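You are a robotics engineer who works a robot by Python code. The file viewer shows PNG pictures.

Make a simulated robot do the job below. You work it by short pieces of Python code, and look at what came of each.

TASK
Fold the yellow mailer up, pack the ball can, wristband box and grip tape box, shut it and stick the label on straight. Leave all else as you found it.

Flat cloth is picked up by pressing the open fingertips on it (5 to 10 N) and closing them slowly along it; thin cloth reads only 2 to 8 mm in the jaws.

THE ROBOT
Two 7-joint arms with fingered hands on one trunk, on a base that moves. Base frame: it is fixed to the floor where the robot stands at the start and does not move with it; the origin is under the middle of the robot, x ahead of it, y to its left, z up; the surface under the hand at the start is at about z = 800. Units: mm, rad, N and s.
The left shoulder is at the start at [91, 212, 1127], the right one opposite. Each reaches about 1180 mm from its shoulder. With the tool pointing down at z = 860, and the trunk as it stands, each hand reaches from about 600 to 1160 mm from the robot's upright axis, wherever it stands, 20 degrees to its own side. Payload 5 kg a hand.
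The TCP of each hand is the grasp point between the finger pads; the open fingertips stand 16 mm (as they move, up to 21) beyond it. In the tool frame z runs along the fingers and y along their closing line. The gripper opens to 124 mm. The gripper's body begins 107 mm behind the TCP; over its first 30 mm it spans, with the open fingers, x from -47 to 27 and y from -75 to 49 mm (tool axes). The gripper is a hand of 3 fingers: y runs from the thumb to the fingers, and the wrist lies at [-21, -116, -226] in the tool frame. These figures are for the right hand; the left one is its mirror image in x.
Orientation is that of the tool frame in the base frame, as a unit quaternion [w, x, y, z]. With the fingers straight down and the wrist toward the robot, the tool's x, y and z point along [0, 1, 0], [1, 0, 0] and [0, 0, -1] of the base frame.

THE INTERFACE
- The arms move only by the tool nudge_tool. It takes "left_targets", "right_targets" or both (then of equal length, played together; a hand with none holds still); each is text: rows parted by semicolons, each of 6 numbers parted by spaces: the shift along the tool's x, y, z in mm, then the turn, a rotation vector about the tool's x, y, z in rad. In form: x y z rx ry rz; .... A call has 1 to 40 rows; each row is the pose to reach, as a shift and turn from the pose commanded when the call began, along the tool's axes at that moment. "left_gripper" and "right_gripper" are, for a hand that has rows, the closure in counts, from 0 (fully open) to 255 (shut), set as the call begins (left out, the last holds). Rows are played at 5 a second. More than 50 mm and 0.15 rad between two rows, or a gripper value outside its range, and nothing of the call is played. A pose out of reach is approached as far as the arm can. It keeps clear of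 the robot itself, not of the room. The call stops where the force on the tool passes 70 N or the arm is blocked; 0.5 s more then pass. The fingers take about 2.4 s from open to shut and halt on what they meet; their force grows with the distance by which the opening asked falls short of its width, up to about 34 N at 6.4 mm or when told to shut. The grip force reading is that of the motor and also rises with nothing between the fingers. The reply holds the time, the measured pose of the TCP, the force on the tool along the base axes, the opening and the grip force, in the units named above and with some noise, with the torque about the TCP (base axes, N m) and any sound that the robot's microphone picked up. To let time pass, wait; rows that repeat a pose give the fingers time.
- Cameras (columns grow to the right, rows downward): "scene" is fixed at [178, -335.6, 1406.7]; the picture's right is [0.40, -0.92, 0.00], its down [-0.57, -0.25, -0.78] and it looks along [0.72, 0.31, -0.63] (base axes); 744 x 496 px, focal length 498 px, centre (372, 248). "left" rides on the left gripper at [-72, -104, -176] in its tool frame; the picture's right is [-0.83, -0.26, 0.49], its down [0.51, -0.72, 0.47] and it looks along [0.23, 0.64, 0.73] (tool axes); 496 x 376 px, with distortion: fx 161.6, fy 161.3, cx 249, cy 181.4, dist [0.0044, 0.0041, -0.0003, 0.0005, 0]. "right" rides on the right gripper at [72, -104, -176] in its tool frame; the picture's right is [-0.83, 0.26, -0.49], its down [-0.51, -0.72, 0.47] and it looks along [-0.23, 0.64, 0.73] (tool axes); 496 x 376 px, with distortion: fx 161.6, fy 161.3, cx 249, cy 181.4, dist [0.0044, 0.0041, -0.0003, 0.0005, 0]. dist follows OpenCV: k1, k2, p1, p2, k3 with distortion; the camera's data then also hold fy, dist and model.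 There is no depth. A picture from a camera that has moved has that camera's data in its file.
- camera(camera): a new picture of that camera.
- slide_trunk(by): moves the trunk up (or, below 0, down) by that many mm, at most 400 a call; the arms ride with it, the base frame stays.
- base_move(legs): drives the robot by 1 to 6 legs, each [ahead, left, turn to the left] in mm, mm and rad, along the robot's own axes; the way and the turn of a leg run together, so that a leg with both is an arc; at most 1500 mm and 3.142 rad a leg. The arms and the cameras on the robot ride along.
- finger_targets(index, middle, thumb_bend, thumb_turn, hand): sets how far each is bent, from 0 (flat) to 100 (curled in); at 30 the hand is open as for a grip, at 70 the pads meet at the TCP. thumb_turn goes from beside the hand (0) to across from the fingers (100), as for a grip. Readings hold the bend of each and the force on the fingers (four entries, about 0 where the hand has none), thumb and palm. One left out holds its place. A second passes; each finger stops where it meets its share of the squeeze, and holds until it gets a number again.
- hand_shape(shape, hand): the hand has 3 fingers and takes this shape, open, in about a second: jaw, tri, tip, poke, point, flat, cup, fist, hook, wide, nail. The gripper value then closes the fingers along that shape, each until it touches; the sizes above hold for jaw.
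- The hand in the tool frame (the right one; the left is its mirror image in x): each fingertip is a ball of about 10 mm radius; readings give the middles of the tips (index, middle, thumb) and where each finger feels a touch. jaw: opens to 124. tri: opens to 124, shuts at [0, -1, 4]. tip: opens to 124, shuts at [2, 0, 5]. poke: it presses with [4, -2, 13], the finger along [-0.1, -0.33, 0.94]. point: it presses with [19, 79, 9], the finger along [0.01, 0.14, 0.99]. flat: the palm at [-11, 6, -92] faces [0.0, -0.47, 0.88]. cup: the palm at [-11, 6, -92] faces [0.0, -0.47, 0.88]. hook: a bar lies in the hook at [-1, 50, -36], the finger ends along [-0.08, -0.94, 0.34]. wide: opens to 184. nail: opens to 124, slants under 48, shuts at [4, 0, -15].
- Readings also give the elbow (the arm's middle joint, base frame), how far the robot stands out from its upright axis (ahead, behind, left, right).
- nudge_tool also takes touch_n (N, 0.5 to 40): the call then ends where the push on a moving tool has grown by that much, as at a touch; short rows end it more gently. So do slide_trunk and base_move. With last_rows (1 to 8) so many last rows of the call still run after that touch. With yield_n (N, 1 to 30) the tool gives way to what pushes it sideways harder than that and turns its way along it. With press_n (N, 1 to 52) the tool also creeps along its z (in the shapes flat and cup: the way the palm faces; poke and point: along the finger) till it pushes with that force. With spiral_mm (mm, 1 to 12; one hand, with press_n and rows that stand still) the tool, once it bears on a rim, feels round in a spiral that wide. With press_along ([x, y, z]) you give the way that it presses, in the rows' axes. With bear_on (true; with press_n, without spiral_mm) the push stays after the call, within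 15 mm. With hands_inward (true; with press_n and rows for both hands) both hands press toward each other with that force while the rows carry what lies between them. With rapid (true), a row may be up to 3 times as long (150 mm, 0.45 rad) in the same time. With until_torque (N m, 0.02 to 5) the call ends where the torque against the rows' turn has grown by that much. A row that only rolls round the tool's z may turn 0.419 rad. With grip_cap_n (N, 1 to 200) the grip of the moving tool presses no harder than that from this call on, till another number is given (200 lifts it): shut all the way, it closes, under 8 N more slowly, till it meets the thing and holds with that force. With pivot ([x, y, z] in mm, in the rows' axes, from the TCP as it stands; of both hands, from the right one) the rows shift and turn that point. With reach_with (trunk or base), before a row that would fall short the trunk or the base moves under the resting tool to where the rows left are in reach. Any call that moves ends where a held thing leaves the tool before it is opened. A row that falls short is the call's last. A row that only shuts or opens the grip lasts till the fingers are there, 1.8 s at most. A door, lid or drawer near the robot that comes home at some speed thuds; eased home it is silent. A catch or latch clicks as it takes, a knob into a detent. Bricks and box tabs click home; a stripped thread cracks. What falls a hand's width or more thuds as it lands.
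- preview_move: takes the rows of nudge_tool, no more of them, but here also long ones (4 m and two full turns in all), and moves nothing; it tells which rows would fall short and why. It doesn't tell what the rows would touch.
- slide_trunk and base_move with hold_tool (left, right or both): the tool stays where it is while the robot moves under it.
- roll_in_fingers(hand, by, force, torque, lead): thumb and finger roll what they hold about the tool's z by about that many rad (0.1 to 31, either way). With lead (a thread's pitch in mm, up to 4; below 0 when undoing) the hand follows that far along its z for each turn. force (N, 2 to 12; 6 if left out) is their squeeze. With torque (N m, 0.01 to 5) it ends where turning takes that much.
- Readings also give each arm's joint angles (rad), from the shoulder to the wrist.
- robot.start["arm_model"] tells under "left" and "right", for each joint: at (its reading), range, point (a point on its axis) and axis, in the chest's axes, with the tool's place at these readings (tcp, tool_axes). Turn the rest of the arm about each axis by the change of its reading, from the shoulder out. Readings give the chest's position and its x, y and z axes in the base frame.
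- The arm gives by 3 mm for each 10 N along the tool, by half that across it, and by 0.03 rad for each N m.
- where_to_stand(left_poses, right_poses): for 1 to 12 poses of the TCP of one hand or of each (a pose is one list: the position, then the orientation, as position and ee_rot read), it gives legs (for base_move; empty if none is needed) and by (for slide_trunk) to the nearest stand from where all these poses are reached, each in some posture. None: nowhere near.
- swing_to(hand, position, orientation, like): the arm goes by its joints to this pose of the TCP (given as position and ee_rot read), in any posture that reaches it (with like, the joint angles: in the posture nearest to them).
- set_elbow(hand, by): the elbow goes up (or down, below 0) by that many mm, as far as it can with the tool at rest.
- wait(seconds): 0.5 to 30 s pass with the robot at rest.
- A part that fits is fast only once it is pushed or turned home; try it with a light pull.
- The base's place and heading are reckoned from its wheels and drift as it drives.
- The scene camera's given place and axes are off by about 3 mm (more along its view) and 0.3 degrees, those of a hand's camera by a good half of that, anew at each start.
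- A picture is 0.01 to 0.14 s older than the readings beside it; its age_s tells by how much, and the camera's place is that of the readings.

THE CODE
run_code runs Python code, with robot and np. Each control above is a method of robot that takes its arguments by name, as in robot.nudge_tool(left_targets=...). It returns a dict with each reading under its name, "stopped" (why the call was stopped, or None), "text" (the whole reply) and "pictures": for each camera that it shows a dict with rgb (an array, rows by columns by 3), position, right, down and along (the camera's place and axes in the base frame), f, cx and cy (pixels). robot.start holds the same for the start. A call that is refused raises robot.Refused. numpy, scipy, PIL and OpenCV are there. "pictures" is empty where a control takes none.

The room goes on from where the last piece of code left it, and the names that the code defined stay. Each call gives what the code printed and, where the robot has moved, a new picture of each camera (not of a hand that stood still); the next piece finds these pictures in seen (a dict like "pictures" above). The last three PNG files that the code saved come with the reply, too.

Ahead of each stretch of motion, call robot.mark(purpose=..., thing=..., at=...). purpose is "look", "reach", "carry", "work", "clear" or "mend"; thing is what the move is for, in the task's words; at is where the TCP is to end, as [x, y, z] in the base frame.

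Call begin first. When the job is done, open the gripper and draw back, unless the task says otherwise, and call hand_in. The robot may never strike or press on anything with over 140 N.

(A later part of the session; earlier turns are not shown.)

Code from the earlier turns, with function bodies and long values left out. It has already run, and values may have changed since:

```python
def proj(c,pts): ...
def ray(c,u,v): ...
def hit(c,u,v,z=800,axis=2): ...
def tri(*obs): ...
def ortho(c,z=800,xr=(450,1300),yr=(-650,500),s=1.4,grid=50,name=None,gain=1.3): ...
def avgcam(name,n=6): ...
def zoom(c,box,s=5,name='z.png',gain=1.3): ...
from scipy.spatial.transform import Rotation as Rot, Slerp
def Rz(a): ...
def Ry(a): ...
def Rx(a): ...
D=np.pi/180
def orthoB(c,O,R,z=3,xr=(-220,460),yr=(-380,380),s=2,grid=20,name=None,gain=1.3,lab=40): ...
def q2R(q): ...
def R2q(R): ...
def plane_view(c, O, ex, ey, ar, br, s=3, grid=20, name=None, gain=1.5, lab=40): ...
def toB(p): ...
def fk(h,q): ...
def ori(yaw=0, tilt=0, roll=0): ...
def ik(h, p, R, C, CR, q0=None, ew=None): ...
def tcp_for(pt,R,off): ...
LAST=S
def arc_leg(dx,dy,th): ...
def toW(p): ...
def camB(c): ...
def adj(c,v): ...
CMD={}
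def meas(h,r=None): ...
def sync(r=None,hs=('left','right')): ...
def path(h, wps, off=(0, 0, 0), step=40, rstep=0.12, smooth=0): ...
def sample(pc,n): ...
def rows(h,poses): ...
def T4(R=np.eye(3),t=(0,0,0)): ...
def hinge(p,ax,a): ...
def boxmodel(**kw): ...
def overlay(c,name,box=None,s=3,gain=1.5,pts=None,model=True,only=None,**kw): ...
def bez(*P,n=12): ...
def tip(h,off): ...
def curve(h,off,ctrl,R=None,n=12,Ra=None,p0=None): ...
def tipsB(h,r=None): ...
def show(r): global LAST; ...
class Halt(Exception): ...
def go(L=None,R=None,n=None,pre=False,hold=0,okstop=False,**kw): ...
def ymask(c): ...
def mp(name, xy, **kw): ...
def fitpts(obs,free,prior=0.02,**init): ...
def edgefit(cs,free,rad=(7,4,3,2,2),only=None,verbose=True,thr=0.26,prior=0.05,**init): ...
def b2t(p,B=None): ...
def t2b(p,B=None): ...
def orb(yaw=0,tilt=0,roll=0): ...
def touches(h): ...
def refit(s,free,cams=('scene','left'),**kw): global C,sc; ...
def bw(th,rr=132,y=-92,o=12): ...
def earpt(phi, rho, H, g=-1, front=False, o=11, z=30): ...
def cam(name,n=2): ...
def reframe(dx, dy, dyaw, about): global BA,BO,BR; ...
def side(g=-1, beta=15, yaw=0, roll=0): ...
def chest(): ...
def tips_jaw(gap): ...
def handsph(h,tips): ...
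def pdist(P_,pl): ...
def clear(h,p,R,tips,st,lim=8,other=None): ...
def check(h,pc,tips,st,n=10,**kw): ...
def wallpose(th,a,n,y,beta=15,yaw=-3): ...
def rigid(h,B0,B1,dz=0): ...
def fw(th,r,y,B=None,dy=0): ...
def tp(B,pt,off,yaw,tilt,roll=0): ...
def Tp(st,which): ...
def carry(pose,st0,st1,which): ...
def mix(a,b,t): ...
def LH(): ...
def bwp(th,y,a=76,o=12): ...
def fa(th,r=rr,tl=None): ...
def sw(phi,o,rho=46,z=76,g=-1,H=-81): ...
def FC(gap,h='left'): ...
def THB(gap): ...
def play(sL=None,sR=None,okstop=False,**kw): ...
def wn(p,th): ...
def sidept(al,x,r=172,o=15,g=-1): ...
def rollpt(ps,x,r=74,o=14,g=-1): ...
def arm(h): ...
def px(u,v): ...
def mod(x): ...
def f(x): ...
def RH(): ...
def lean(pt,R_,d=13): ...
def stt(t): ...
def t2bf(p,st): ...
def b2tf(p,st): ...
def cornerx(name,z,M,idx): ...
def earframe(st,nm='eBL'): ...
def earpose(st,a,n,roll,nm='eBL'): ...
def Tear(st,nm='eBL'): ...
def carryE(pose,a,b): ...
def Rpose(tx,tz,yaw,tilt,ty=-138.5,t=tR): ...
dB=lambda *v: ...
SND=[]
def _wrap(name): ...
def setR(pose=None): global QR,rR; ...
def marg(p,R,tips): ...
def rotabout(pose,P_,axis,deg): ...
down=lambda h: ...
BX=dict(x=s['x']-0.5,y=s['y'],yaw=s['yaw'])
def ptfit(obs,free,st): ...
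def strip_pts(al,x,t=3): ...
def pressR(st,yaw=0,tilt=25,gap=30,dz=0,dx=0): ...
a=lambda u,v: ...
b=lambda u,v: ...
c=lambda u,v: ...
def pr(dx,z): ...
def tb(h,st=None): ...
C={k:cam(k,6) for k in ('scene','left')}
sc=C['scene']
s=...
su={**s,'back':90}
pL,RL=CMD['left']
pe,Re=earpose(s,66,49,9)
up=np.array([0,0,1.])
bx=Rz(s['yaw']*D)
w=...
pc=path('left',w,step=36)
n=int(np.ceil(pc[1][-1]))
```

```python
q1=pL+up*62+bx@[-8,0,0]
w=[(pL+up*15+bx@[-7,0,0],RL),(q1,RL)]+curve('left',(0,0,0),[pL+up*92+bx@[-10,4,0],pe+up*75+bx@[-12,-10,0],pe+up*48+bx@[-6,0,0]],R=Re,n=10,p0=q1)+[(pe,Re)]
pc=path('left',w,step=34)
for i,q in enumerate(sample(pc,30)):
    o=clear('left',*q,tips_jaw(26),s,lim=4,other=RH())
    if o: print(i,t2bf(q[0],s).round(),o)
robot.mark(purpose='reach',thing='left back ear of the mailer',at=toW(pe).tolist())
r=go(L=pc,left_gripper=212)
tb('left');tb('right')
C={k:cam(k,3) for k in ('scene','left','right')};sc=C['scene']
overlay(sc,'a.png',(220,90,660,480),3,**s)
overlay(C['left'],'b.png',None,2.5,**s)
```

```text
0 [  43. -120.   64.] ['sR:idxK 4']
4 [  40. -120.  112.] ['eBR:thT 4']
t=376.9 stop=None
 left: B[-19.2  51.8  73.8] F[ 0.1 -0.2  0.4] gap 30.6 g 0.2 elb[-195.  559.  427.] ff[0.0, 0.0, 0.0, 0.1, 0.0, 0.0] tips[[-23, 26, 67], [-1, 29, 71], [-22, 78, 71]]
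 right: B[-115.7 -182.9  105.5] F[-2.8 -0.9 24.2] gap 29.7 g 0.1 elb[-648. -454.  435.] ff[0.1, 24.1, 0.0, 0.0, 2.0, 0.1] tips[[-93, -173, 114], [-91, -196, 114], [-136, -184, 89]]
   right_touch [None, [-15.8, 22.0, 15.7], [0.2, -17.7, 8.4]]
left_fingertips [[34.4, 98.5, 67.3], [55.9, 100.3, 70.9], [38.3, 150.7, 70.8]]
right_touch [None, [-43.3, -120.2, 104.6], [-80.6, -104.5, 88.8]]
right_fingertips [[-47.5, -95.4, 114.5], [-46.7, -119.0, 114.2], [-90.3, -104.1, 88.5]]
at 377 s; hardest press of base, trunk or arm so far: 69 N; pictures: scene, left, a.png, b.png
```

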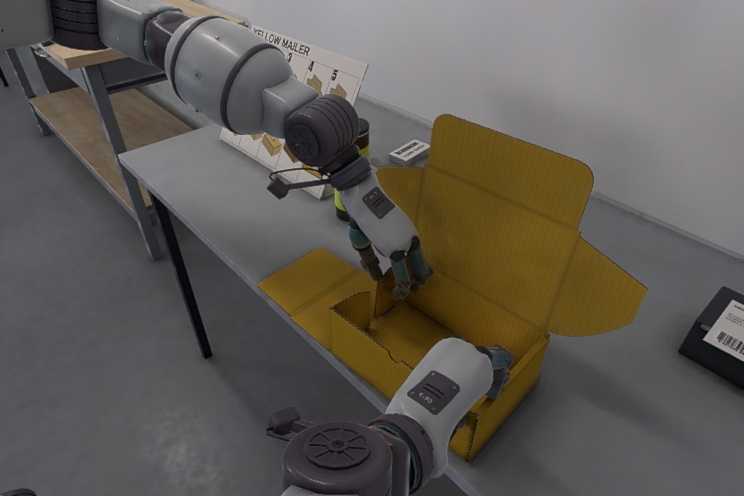

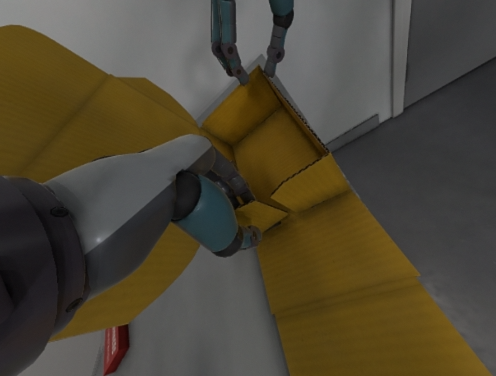

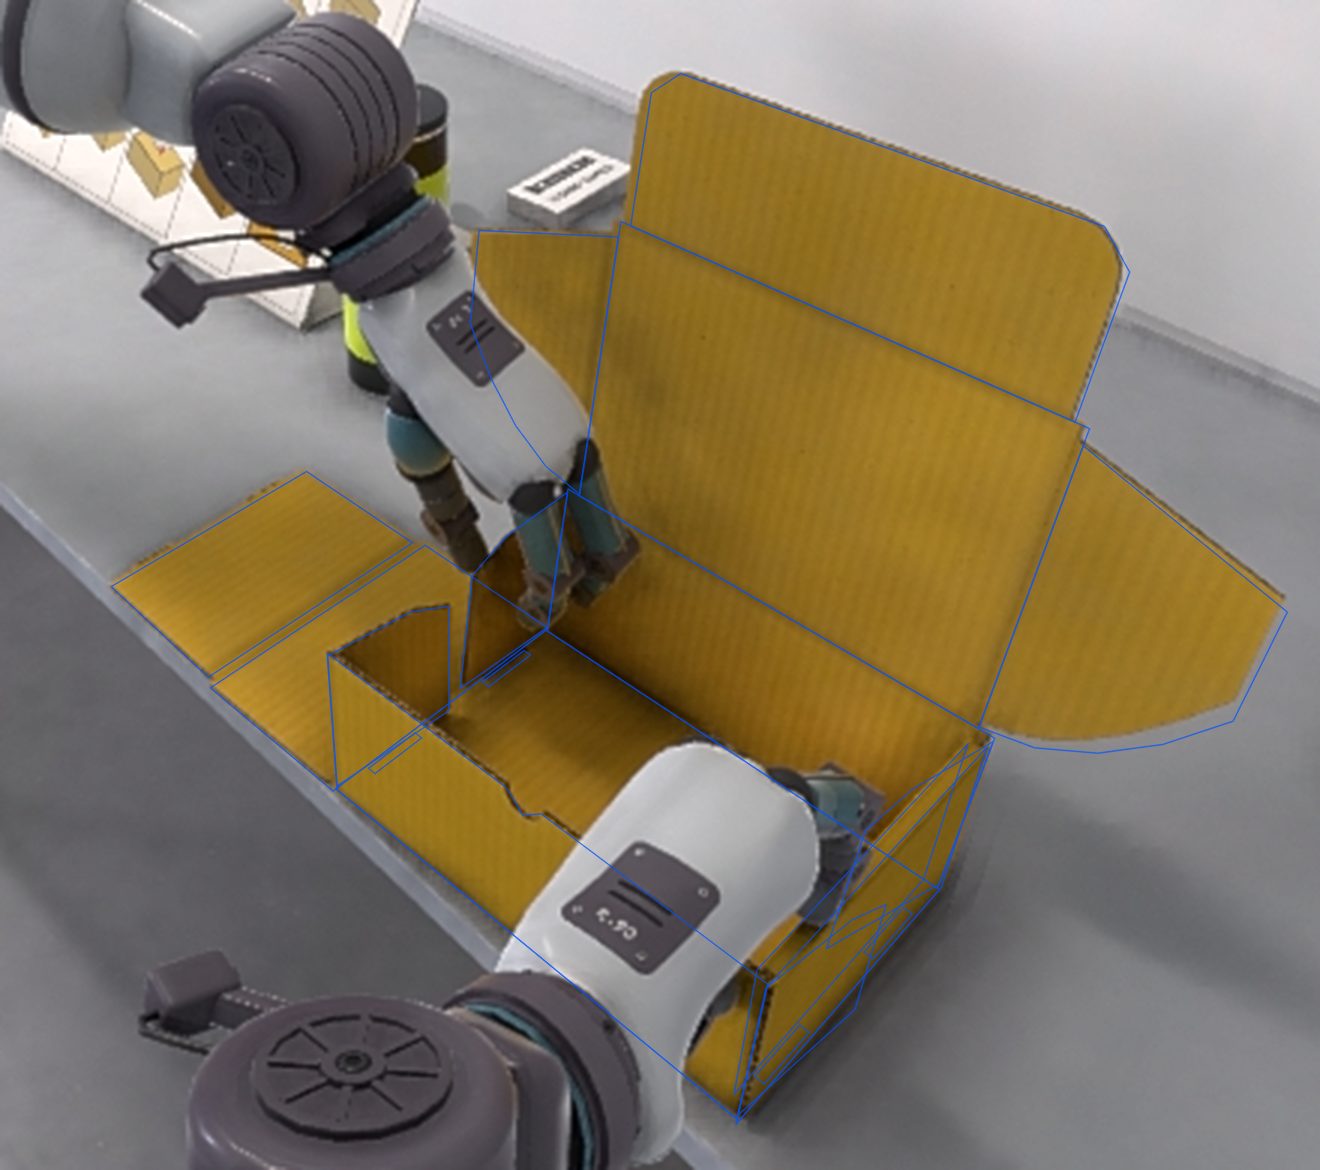

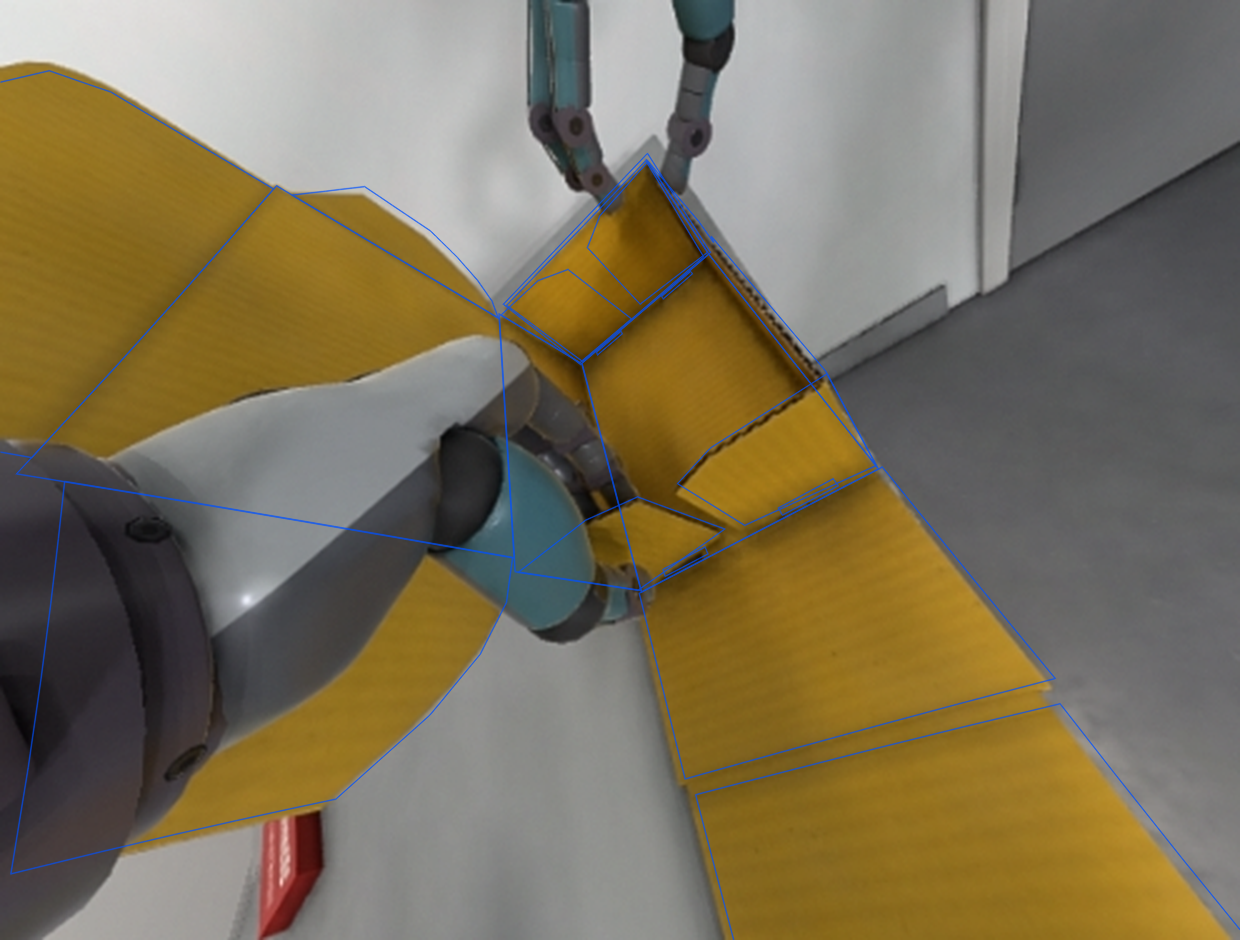

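```python
sync(LAST,['right']);pR,RR=CMD['right'];pL,RL=CMD['left']
robot.mark(purpose='work',thing='back wall of the mailer, stood upright by its ear',at=toW(pL).tolist())
r=play(sL=[(pL,RL)]*4,sR=[(pR+np.array([0,0,z]),RR) for z in (2,4,5,5)],left_gripper=255,grip_cap_n=200)
sync(r,['right'])
tb('left');tb('right')
```

```text
t=379.0 stop=None
 left: B[-17.9  50.9  72.1] F[ 0.  -1.1  0.2] gap 0.0 g 34.1 elb[-195.  559.  427.] ff[20.9, 11.9, 0.0, 0.0, 31.8, 0.0] tips[[-25, 43, 67], [0, 46, 71], [-18, 61, 69]]
 right: B[-116.8 -183.9  104.5] F[-0.2  1.1 16.9] gap 29.3 g 0.1 elb[-644. -455.  439.] ff[0.1, 16.6, 0.0, 0.1, 3.6, 0.0] tips[[-94, -174, 113], [-92, -198, 114], [-136, -186, 89]]
   left_touch [[-8.4, 0.1, 4.3], [15.9, 0.1, 4.1], [0.0, -2.6, 2.9]]
   right_touch [None, [-16.9, 22.3, 14.7], [-0.4, -18.8, 7.6]]
  off by right [-1.1 -1.  -6. ]
left_touch [[33.1, 122.9, 66.6], [57.1, 124.2, 70.5], [41.1, 126.0, 69.2]]
left_fingertips [[33.7, 116.3, 67.1], [58.3, 117.2, 70.7], [40.8, 133.8, 68.9]]
right_touch [None, [-44.6, -122.1, 104.2], [-83.3, -106.0, 88.0]]
right_fingertips [[-48.6, -96.3, 113.3], [-47.3, -120.8, 114.4], [-91.1, -106.3, 89.2]]
at 379 s; hardest press of base, trunk or arm so far: 69 N; pictures: scene, left
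```

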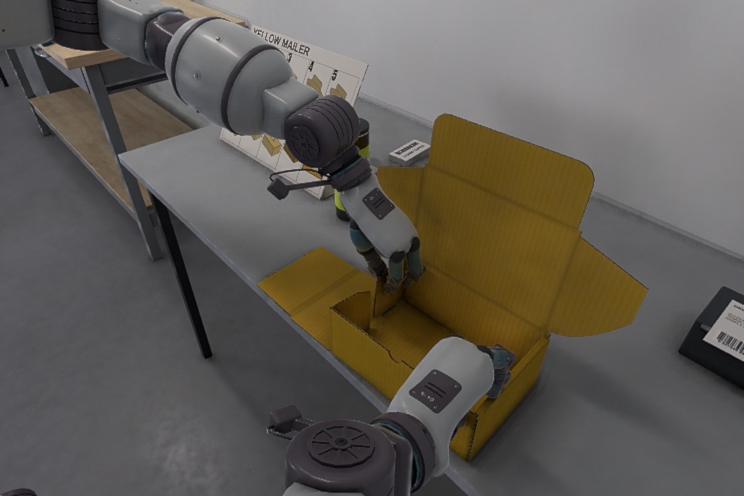

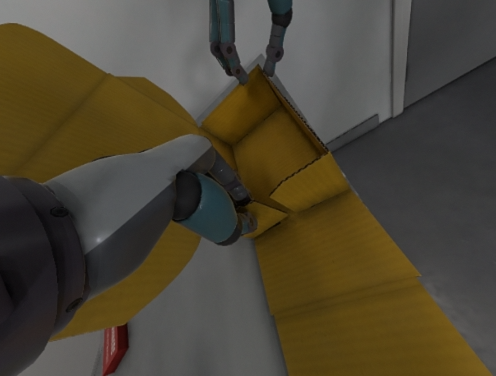

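```python
sync(LAST,['left']);P0=CMD['left']
sm=[carryE(P0,s,{**s,'back':s['back']+d}) for d in (1.7,3.4,5.1,6.8)]
sm=[(p+np.array([0,0,-0.4*(i+1)]),R) for i,(p,R) in enumerate(sm)]
r=play(sL=sm+[sm[-1]])
tb('left');tb('right')
s=refit({**s,'back':89},['x','y','yaw','back','lid','tuck','eBL','eFL','sL','iL','dL','dR'],cams=('scene','left','right'))
overlay(sc,'a.png',(220,90,660,480),3,**s)
zoom(C['left'],(180,40,340,170),7,'b.png',gain=2.0)
```

```text
t=380.3 stop=None
 left: B[-26.3  49.9  67.2] F[1.1 0.3 2.1] gap 0.0 g 33.8 elb[-200.  561.  424.] ff[21.2, 11.2, 0.0, 0.1, 32.6, 0.0] tips[[-32, 42, 61], [-8, 46, 68], [-26, 60, 64]]
 right: B[-116.3 -182.4  103.7] F[-1.3 -0.  18.6] gap 27.3 g 0.0 elb[-644. -455.  439.] ff[0.0, 16.8, 0.1, 0.1, 4.4, 0.0] tips[[-94, -172, 113], [-92, -197, 112], [-136, -184, 87]]
   left_touch [[-7.4, 0.0, 3.7], [16.3, -0.2, 4.8], [-0.2, -3.6, 2.9]]
   right_touch [None, [-16.2, 21.2, 15.7], [-0.3, -17.7, 9.6]]
left_touch [[26.2, 122.5, 61.6], [49.3, 123.9, 67.0], [32.7, 126.5, 64.4]]
left_fingertips [[25.9, 115.8, 61.4], [50.0, 117.5, 68.0], [32.7, 133.3, 64.0]]
right_touch [None, [-44.5, -119.9, 102.0], [-80.7, -104.5, 86.1]]
right_fingertips [[-48.1, -94.8, 112.5], [-47.2, -119.9, 112.4], [-90.7, -104.1, 86.9]]
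{'x': -50.5, 'y': -74.8, 'yaw': 4.2, 'back': 89.3, 'lid': 1.9, 'tuck': -2.5, 'eBL': 89.1, 'eFL': 92.9, 'sL': 4.4, 'iL': -3.4, 'dL': -1.8, 'dR': -7.1} n [150, 124, 60] med 0.57
at 380 s; hardest press of base, trunk or arm so far: 69 N; pictures: scene, left, a.png, b.png
```

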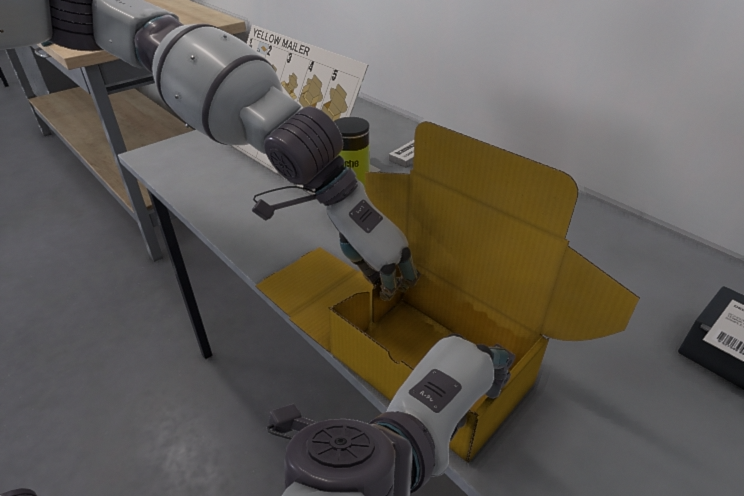

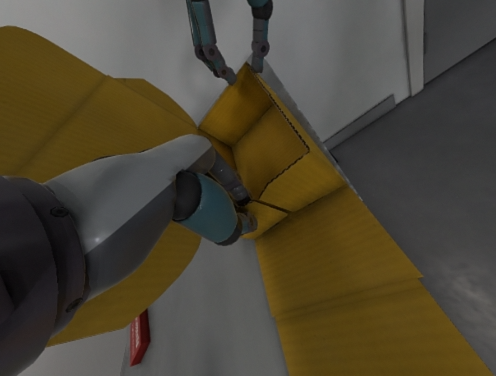

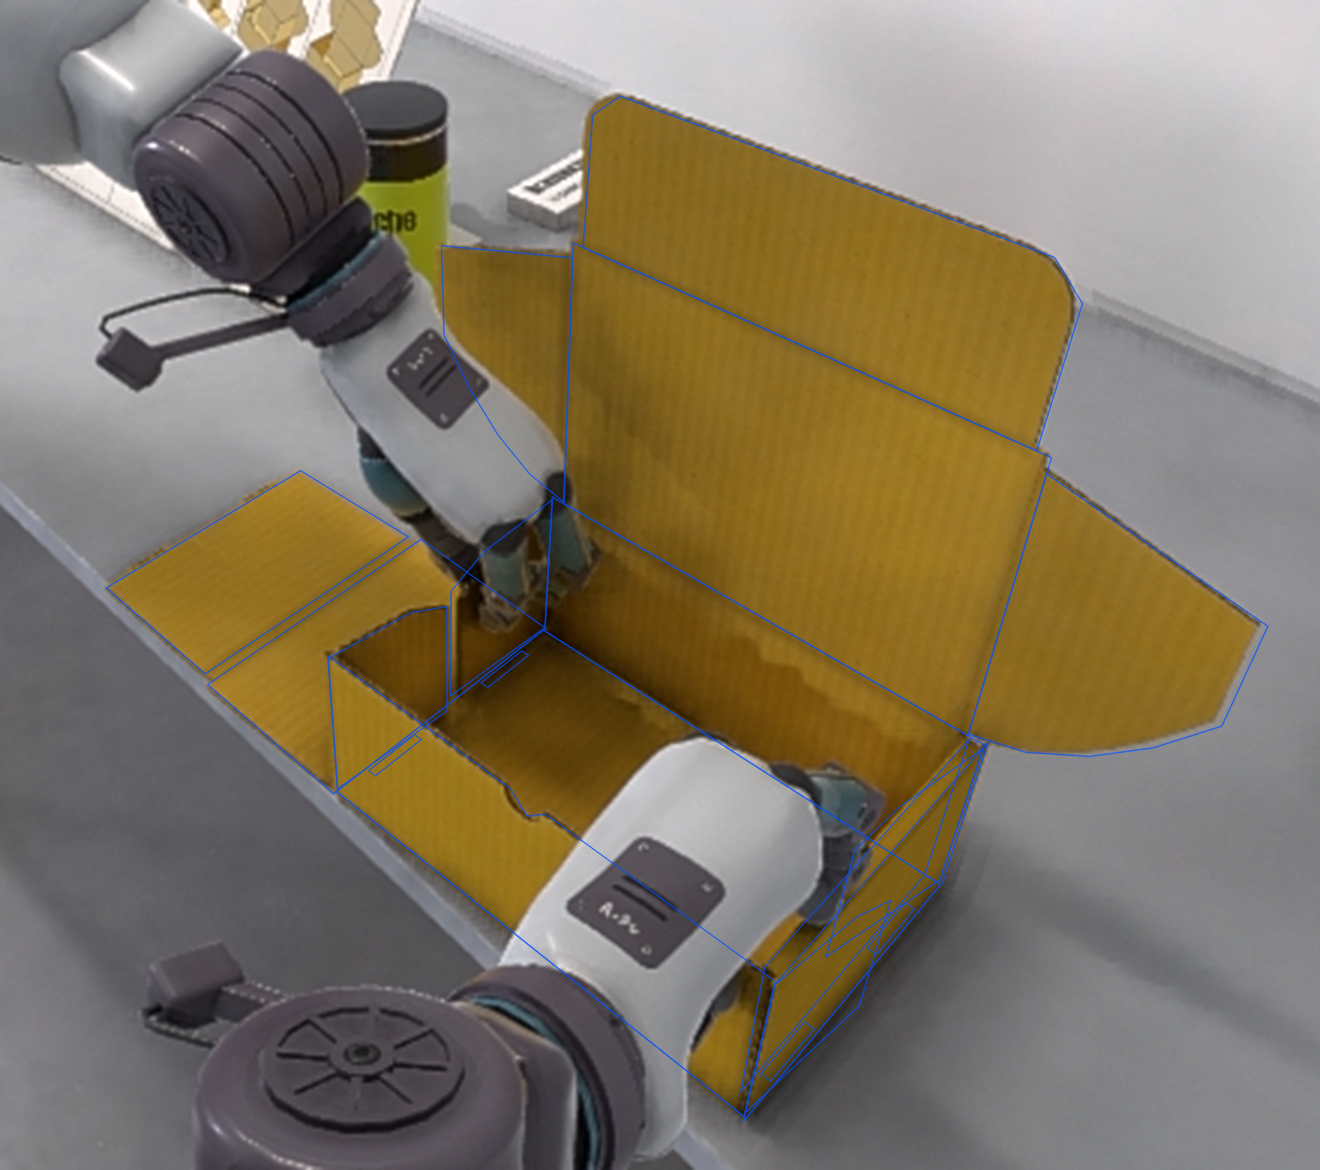

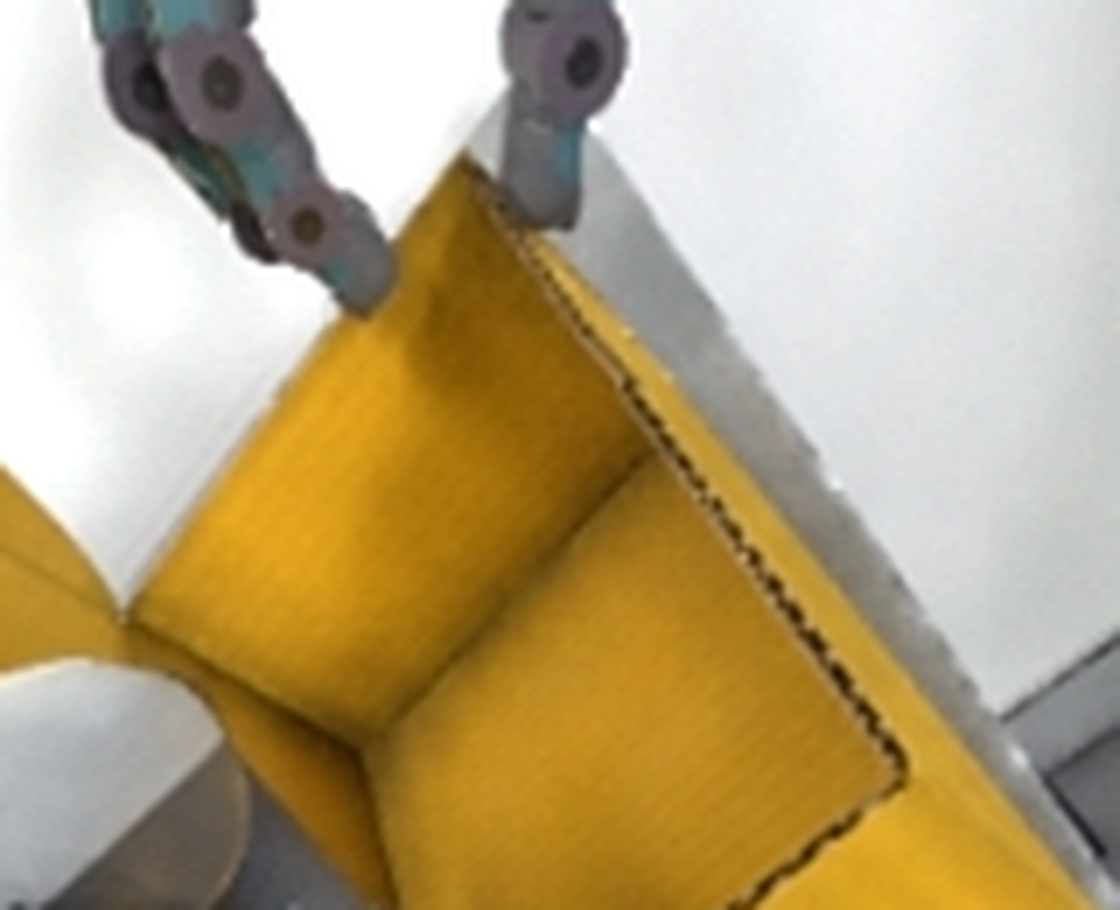

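```python
sync(LAST,['right']);pR,RR=CMD['right']
robot.mark(purpose='work',thing='press the right inner wall down into its slots',at=toW(pR).tolist())
r=play(sR=[(pR+np.array([-0.7,0,0]),RR)]*6,press_n=32,press_along=down('right'))
tb('right');print(SND)
C={k:cam(k,6) for k in ('scene','left')};sc=C['scene']
zoom(C['left'],(180,40,340,170),7,'b.png',gain=2.0)
zoom(sc,(440,310,580,480),6,'a.png',gain=1.6)
```

```text
t=382.0 stop=None
 left: B[-27.6  50.4  66.4] F[2.  0.7 0.1] gap 0.0 g 33.6 elb[-200.  565.  425.] ff[21.2, 11.5, 0.1, 0.0, 33.2, 0.1] tips[[-34, 44, 60], [-10, 46, 67], [-28, 61, 63]]
 right: B[-117.1 -183.2  103.2] F[-4.  -2.5 33.2] gap 28.5 g 0.0 elb[-646. -457.  435.] ff[0.0, 31.1, 0.1, 0.0, 3.5, 0.0] tips[[-95, -173, 112], [-91, -197, 114], [-136, -184, 86]]
   left_mean force [2.44, -0.12, 0.43]
   left_touch [[-9.3, -0.6, 3.8], [17.0, -0.1, 4.2], [0.4, -3.2, 3.2]]
   right_mean force [-3.45, 0.13, 29.98]
   right_touch [None, [-15.4, 22.5, 15.0], [-0.5, -17.4, 9.8]]
right_touch [None, [-47.5, -118.9, 103.4], [-83.5, -104.0, 85.5]]
right_fingertips [[-51.5, -94.5, 112.3], [-49.7, -119.3, 113.8], [-92.8, -103.1, 86.0]]
[]
at 382 s; hardest press of base, trunk or arm so far: 69 N; pictures: scene, b.png, a.png
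```

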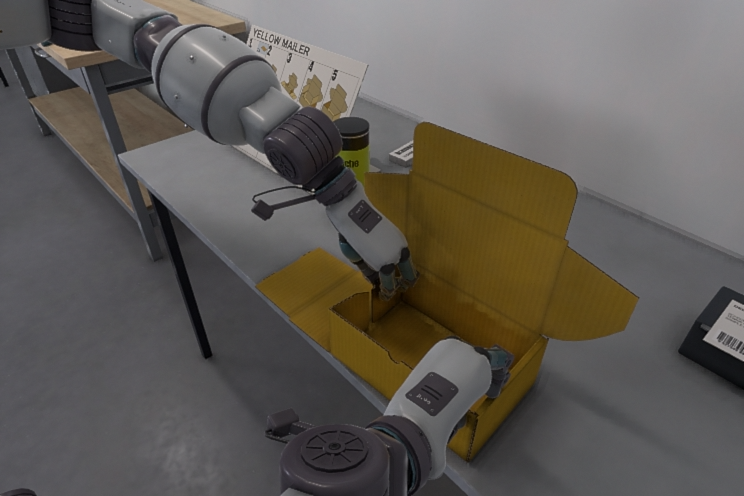

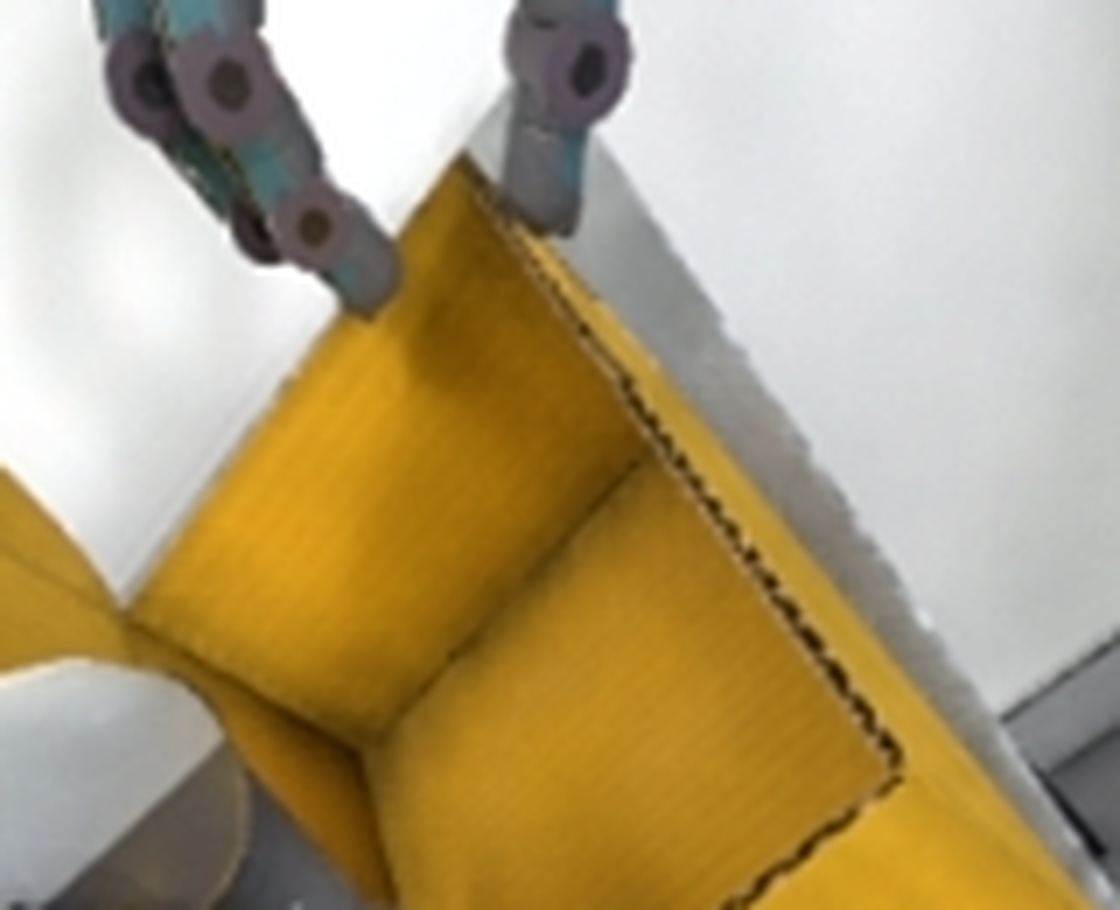

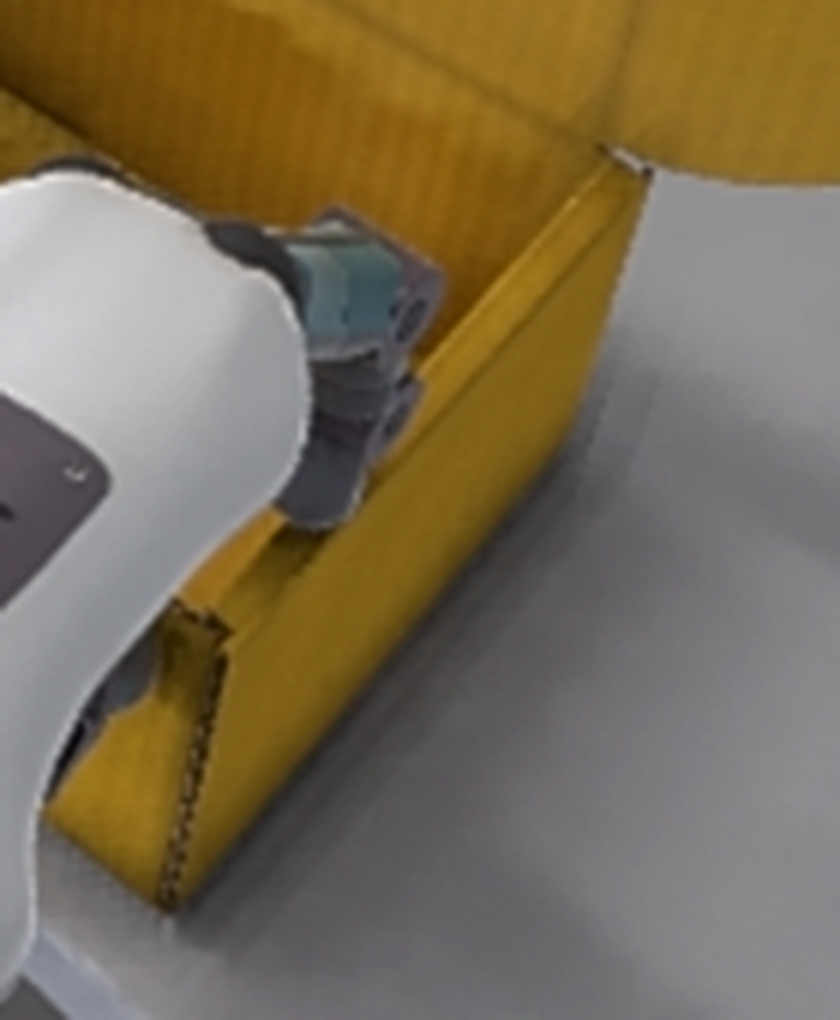

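```python
s.update(x=-51,y=-74.6,yaw=4.0,sL=1,iL=2,lid=0,tuck=0);BX.update(x=s['x'],y=s['y'],yaw=s['yaw']);bx=Rz(s['yaw']*D)
sync(LAST,['left']);pL,RL=CMD['left']
sb={**s,'back':87}
for x,ro in ((30,8),(26,10),(22,10),(30,12)):
    R=orb(-90,14,ro);p=b2tf(np.array([x,-122,46.]),s)
    print(x,ro,clear('left',p,R,tips_jaw(30),sb,lim=14,other=RH()))
R=orb(-90,14,10);pe=b2tf(np.array([27,-122,46.]),s)
q1=pL+up*45+bx@[-2,0,0]
w=[(pL+up*2,RL),(q1,RL)]+curve('left',(0,0,0),[pL+up*75+bx@[-4,-5,0],pe+up*105+bx@[0,5,0],pe+up*70],R=R,n=10,p0=q1)+[(pe,R)]
pc=path('left',w,step=34)
for i,q in enumerate(sample(pc,30)):
    o=clear('left',*q,tips_jaw(30),sb,lim=6,other=RH())
    if o: print(i,t2bf(q[0],s).round(),o)
go(L=pc,pre=True)
```

```text
30 8 ['lid:wrist 11', 'eFR:idxK 8', 'eBR:thT 4', 'sR:idxK 7', 'iR:thT 9', 'otherhand:palm 7']
26 10 ['eFR:idxK 5', 'eBR:thT 3', 'sR:idxK 7', 'iR:thT 9', 'otherhand:palm 0']
22 10 ['eFR:idxK 3', 'eBR:thT 2', 'sR:idxK 7', 'iR:thT 9', 'otherhand:palm -4']
30 12 ['eFR:idxK 6', 'eBR:thT 4', 'sR:idxK 7', 'iR:thT 9', 'otherhand:palm 1']
24 [  27. -122.  108.] ['eBR:thT 3']
25 [  27. -122.   96.] ['eBR:thT 3']
26 [  27. -122.   83.] ['eBR:thT 3']
27 [  27. -122.   71.] ['eBR:thT 3', 'otherhand:palm 2']
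28 [  27. -122.   58.] ['eBR:thT 3', 'otherhand:palm -0']
29 [  27. -122.   46.] ['eFR:idxK 5', 'eBR:thT 3', 'otherhand:palm 1']
11 every row is in reach
at 382 s; hardest press of base, trunk or arm so far: 69 N; pictures: scene
```

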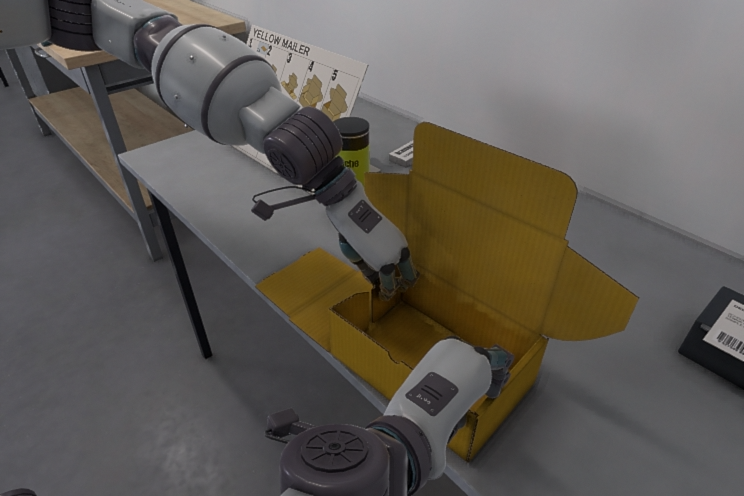

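```python
s.update(eBR=90,eFR=90);sb={**s,'back':87}
R=orb(-90,14,8);pe=b2tf(np.array([32,-122,47.]),s)
w=[(q1,RL)]+curve('left',(0,0,0),[pL+up*75+bx@[-4,-5,0],pe+up*105+bx@[0,5,0],pe+up*70],R=R,n=10,p0=q1)+[(pe,R)]
pc=path('left',w,step=34)
n=int(np.ceil(pc[1][-1]));sm=[(pL,RL)]*2+sample(pc,n)
robot.mark(purpose='reach',thing='right double wall',at=toW(pe).tolist())
r=play(sL=sm,left_gripper=212)
tb('left');tb('right')
s=refit({**s,'back':87},['x','y','yaw','back','lid','tuck','eBL','eFL','sL','iL','dL','dR'],cams=('scene','left','right'))
C={k:cam(k,6) for k in ('scene','left')};sc=C['scene']
zoom(C['left'],(180,90,400,290),5,'c.png',gain=2.0)
overlay(sc,'a.png',(220,90,660,480),3,**s)
```

```text
t=387.0 stop=None
 left: B[ -10.6 -195.5   48.9] F[-0.5  0.4 -0.1] gap 28.6 g 0.2 elb[-214.  363.  322.] ff[0.0, 0.0, 0.1, 0.0, 0.0, 0.1] tips[[-16, -222, 49], [8, -219, 52], [-11, -171, 38]]
 right: B[-116.4 -183.3  103. ] F[-1.8 -0.6 33.9] gap 27.4 g 0.0 elb[-646. -457.  435.] ff[0.0, 33.2, 0.0, 0.0, 3.7, 0.0] tips[[-94, -173, 112], [-92, -198, 113], [-137, -185, 86]]
   right_touch [None, [-16.1, 21.5, 16.1], [-0.2, -17.7, 8.9]]
left_fingertips [[24.7, -149.5, 49.1], [49.2, -148.0, 52.1], [32.7, -99.2, 38.3]]
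right_touch [None, [-46.1, -120.2, 101.8], [-82.7, -104.4, 85.8]]
right_fingertips [[-50.0, -95.0, 112.2], [-49.7, -119.8, 113.0], [-93.2, -104.1, 85.8]]
{'x': -53.5, 'y': -75.1, 'yaw': 3.8, 'back': 88.4, 'lid': 3.7, 'tuck': -7.1, 'eBL': 93.5, 'eFL': 93.8, 'sL': 3.7, 'iL': -1.9, 'dL': 0.2, 'dR': -14.2} n [132, 17, 94] med 0.49
at 387 s; hardest press of base, trunk or arm so far: 69 N; pictures: scene, left, c.png, a.png
```

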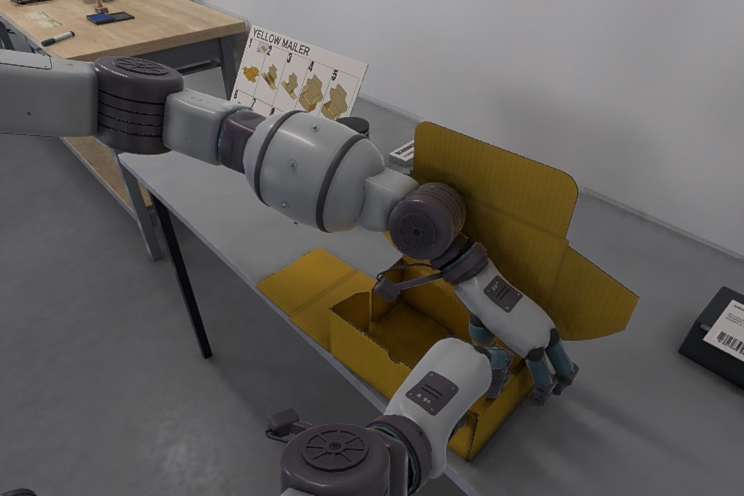

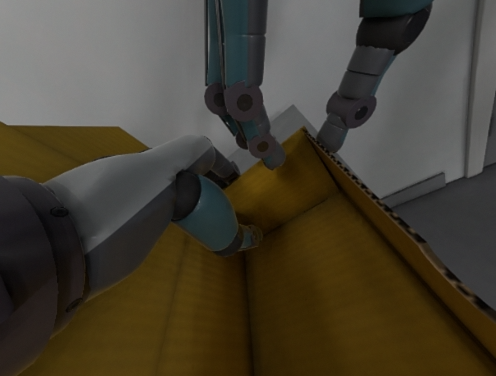

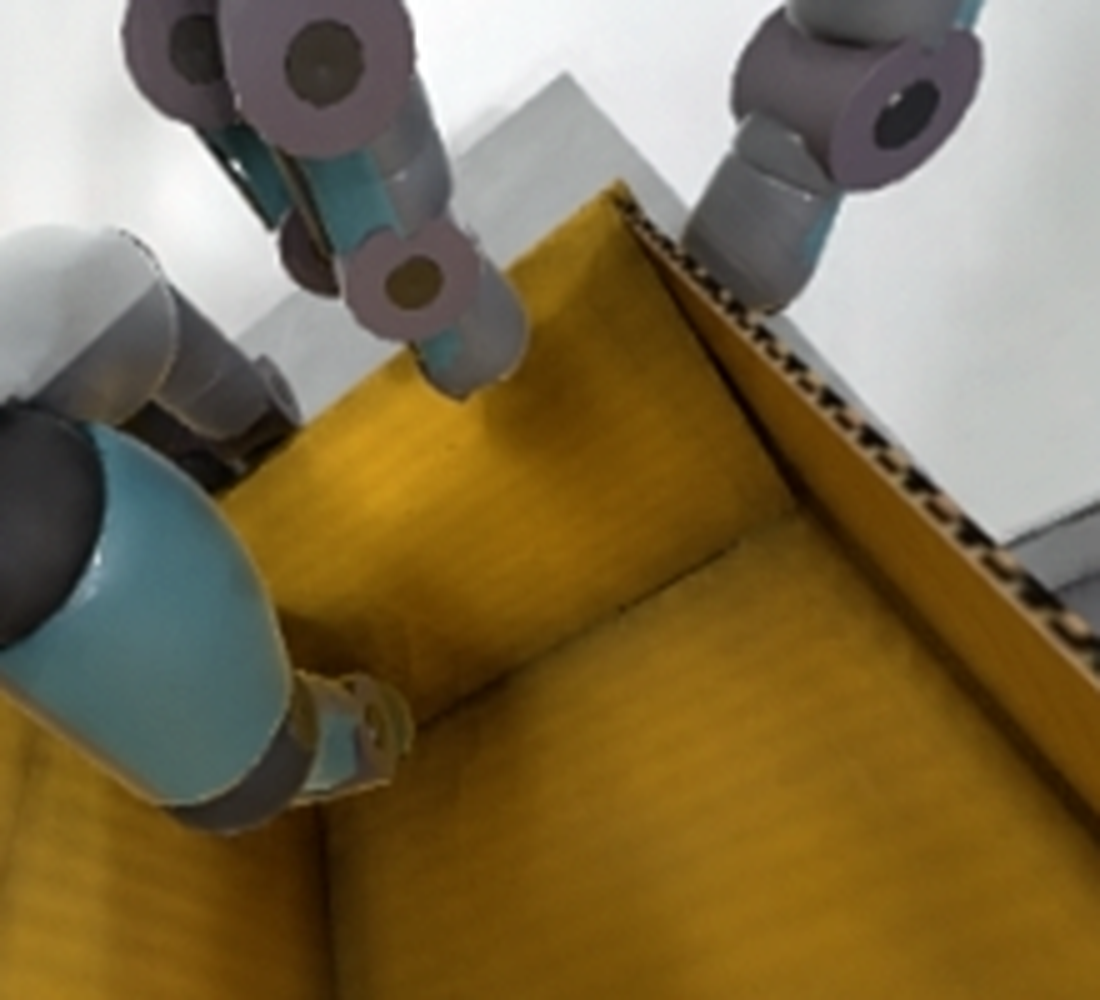

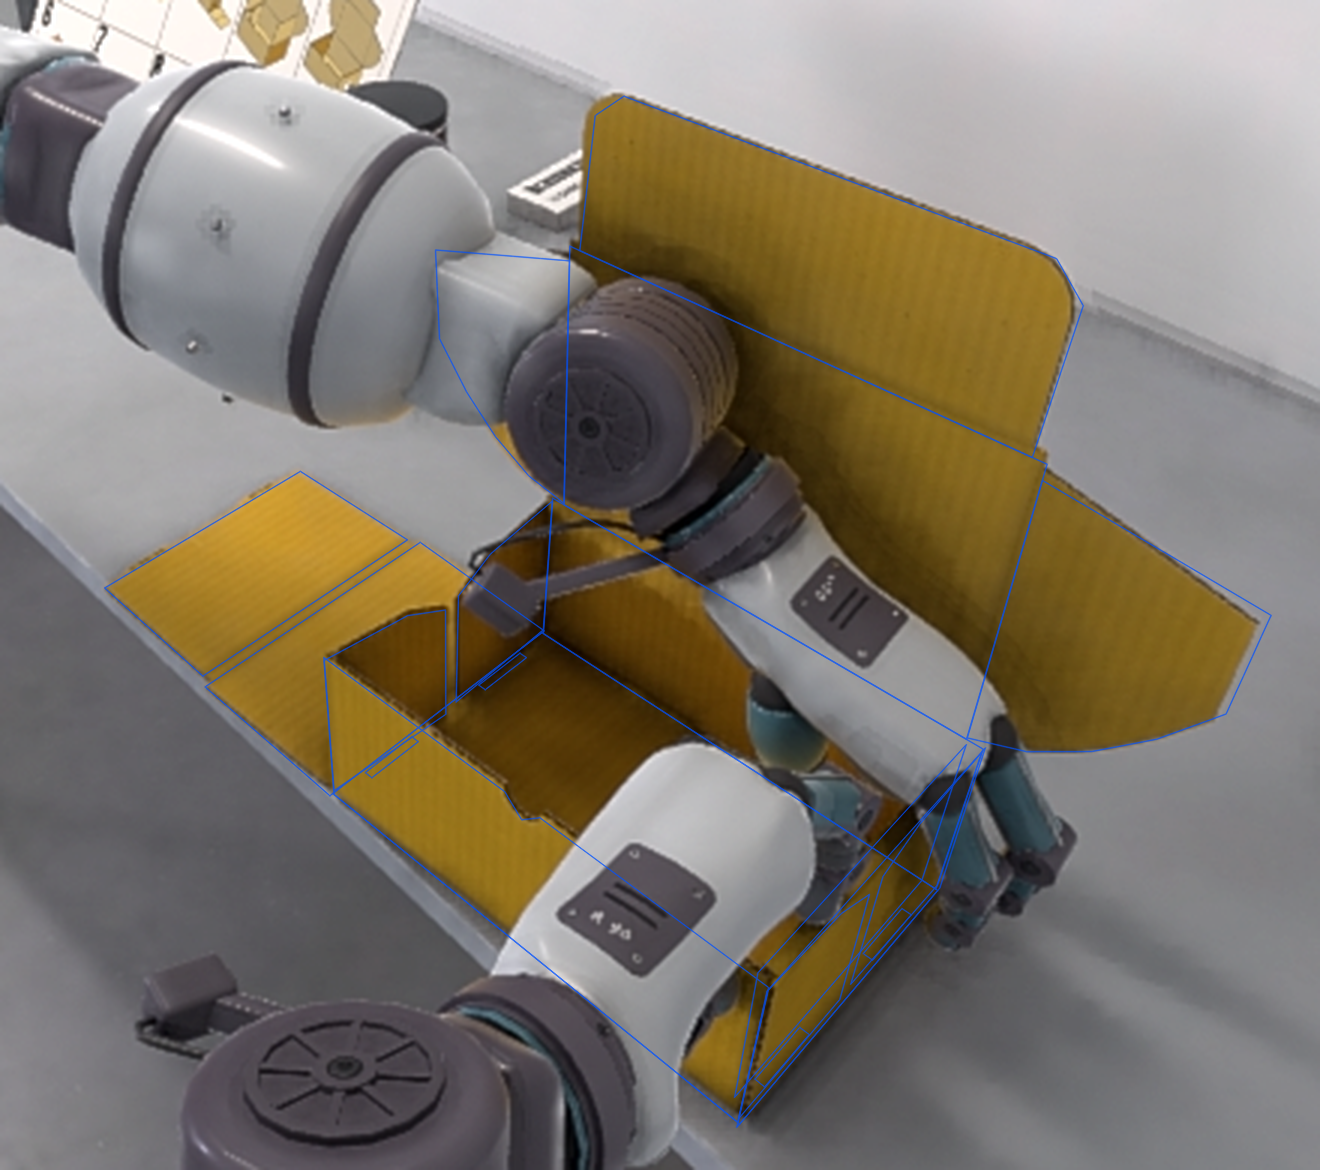

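```python
pL,RL=CMD['left']
robot.mark(purpose='work',thing='press the right inner wall out against the ears',at=toW(pL).tolist())
r=play(sL=[(pL+np.array([0,1.,0]),RL)]*6,left_gripper=255,grip_cap_n=30)
tb('left');tb('right');print(SND)
C={k:cam(k,8) for k in ('scene','left')};sc=C['scene']
zoom(C['left'],(180,90,400,290),5,'c.png',gain=2.0)
zoom(C['left'],(270,180,350,235),16,'b.png',gain=2.4)
```

```text
t=388.7 stop=None
 left: B[ -12.  -193.5   47.1] F[-2.7  0.2 -0.3] gap 2.8 g 30.2 elb[-211.  360.  322.] ff[20.1, 8.7, 0.1, 0.0, 29.2, 0.1] tips[[-16, -205, 44], [4, -204, 48], [-11, -181, 41]]
 right: B[-116.3 -183.7  102.9] F[ 0.2 -1.7 32.8] gap 27.8 g 0.1 elb[-646. -457.  435.] ff[0.1, 33.0, 0.1, 0.0, 4.8, 0.0] tips[[-94, -173, 112], [-92, -197, 113], [-137, -185, 86]]
   left_mean force [-0.25, -0.19, 0.35]
   left_touch [[-5.3, 3.2, 3.3], [16.1, 3.9, 3.1], [1.0, -6.2, 4.6]]
   right_mean force [-1.97, -0.53, 33.01]
   right_touch [None, [-15.7, 22.1, 16.0], [0.3, -17.7, 9.2]]
left_touch [[28.8, -125.0, 44.0], [50.0, -124.8, 47.2], [35.2, -115.9, 41.3]]
left_fingertips [[29.3, -131.7, 44.0], [49.0, -132.6, 48.3], [35.8, -108.7, 41.4]]
right_touch [None, [-42.7, -120.0, 102.1], [-79.5, -104.3, 85.5]]
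right_fingertips [[-47.1, -95.3, 112.1], [-46.0, -118.9, 112.8], [-90.3, -104.5, 85.7]]
[]
at 389 s; hardest press of base, trunk or arm so far: 69 N; pictures: scene, left, c.png, b.png
```

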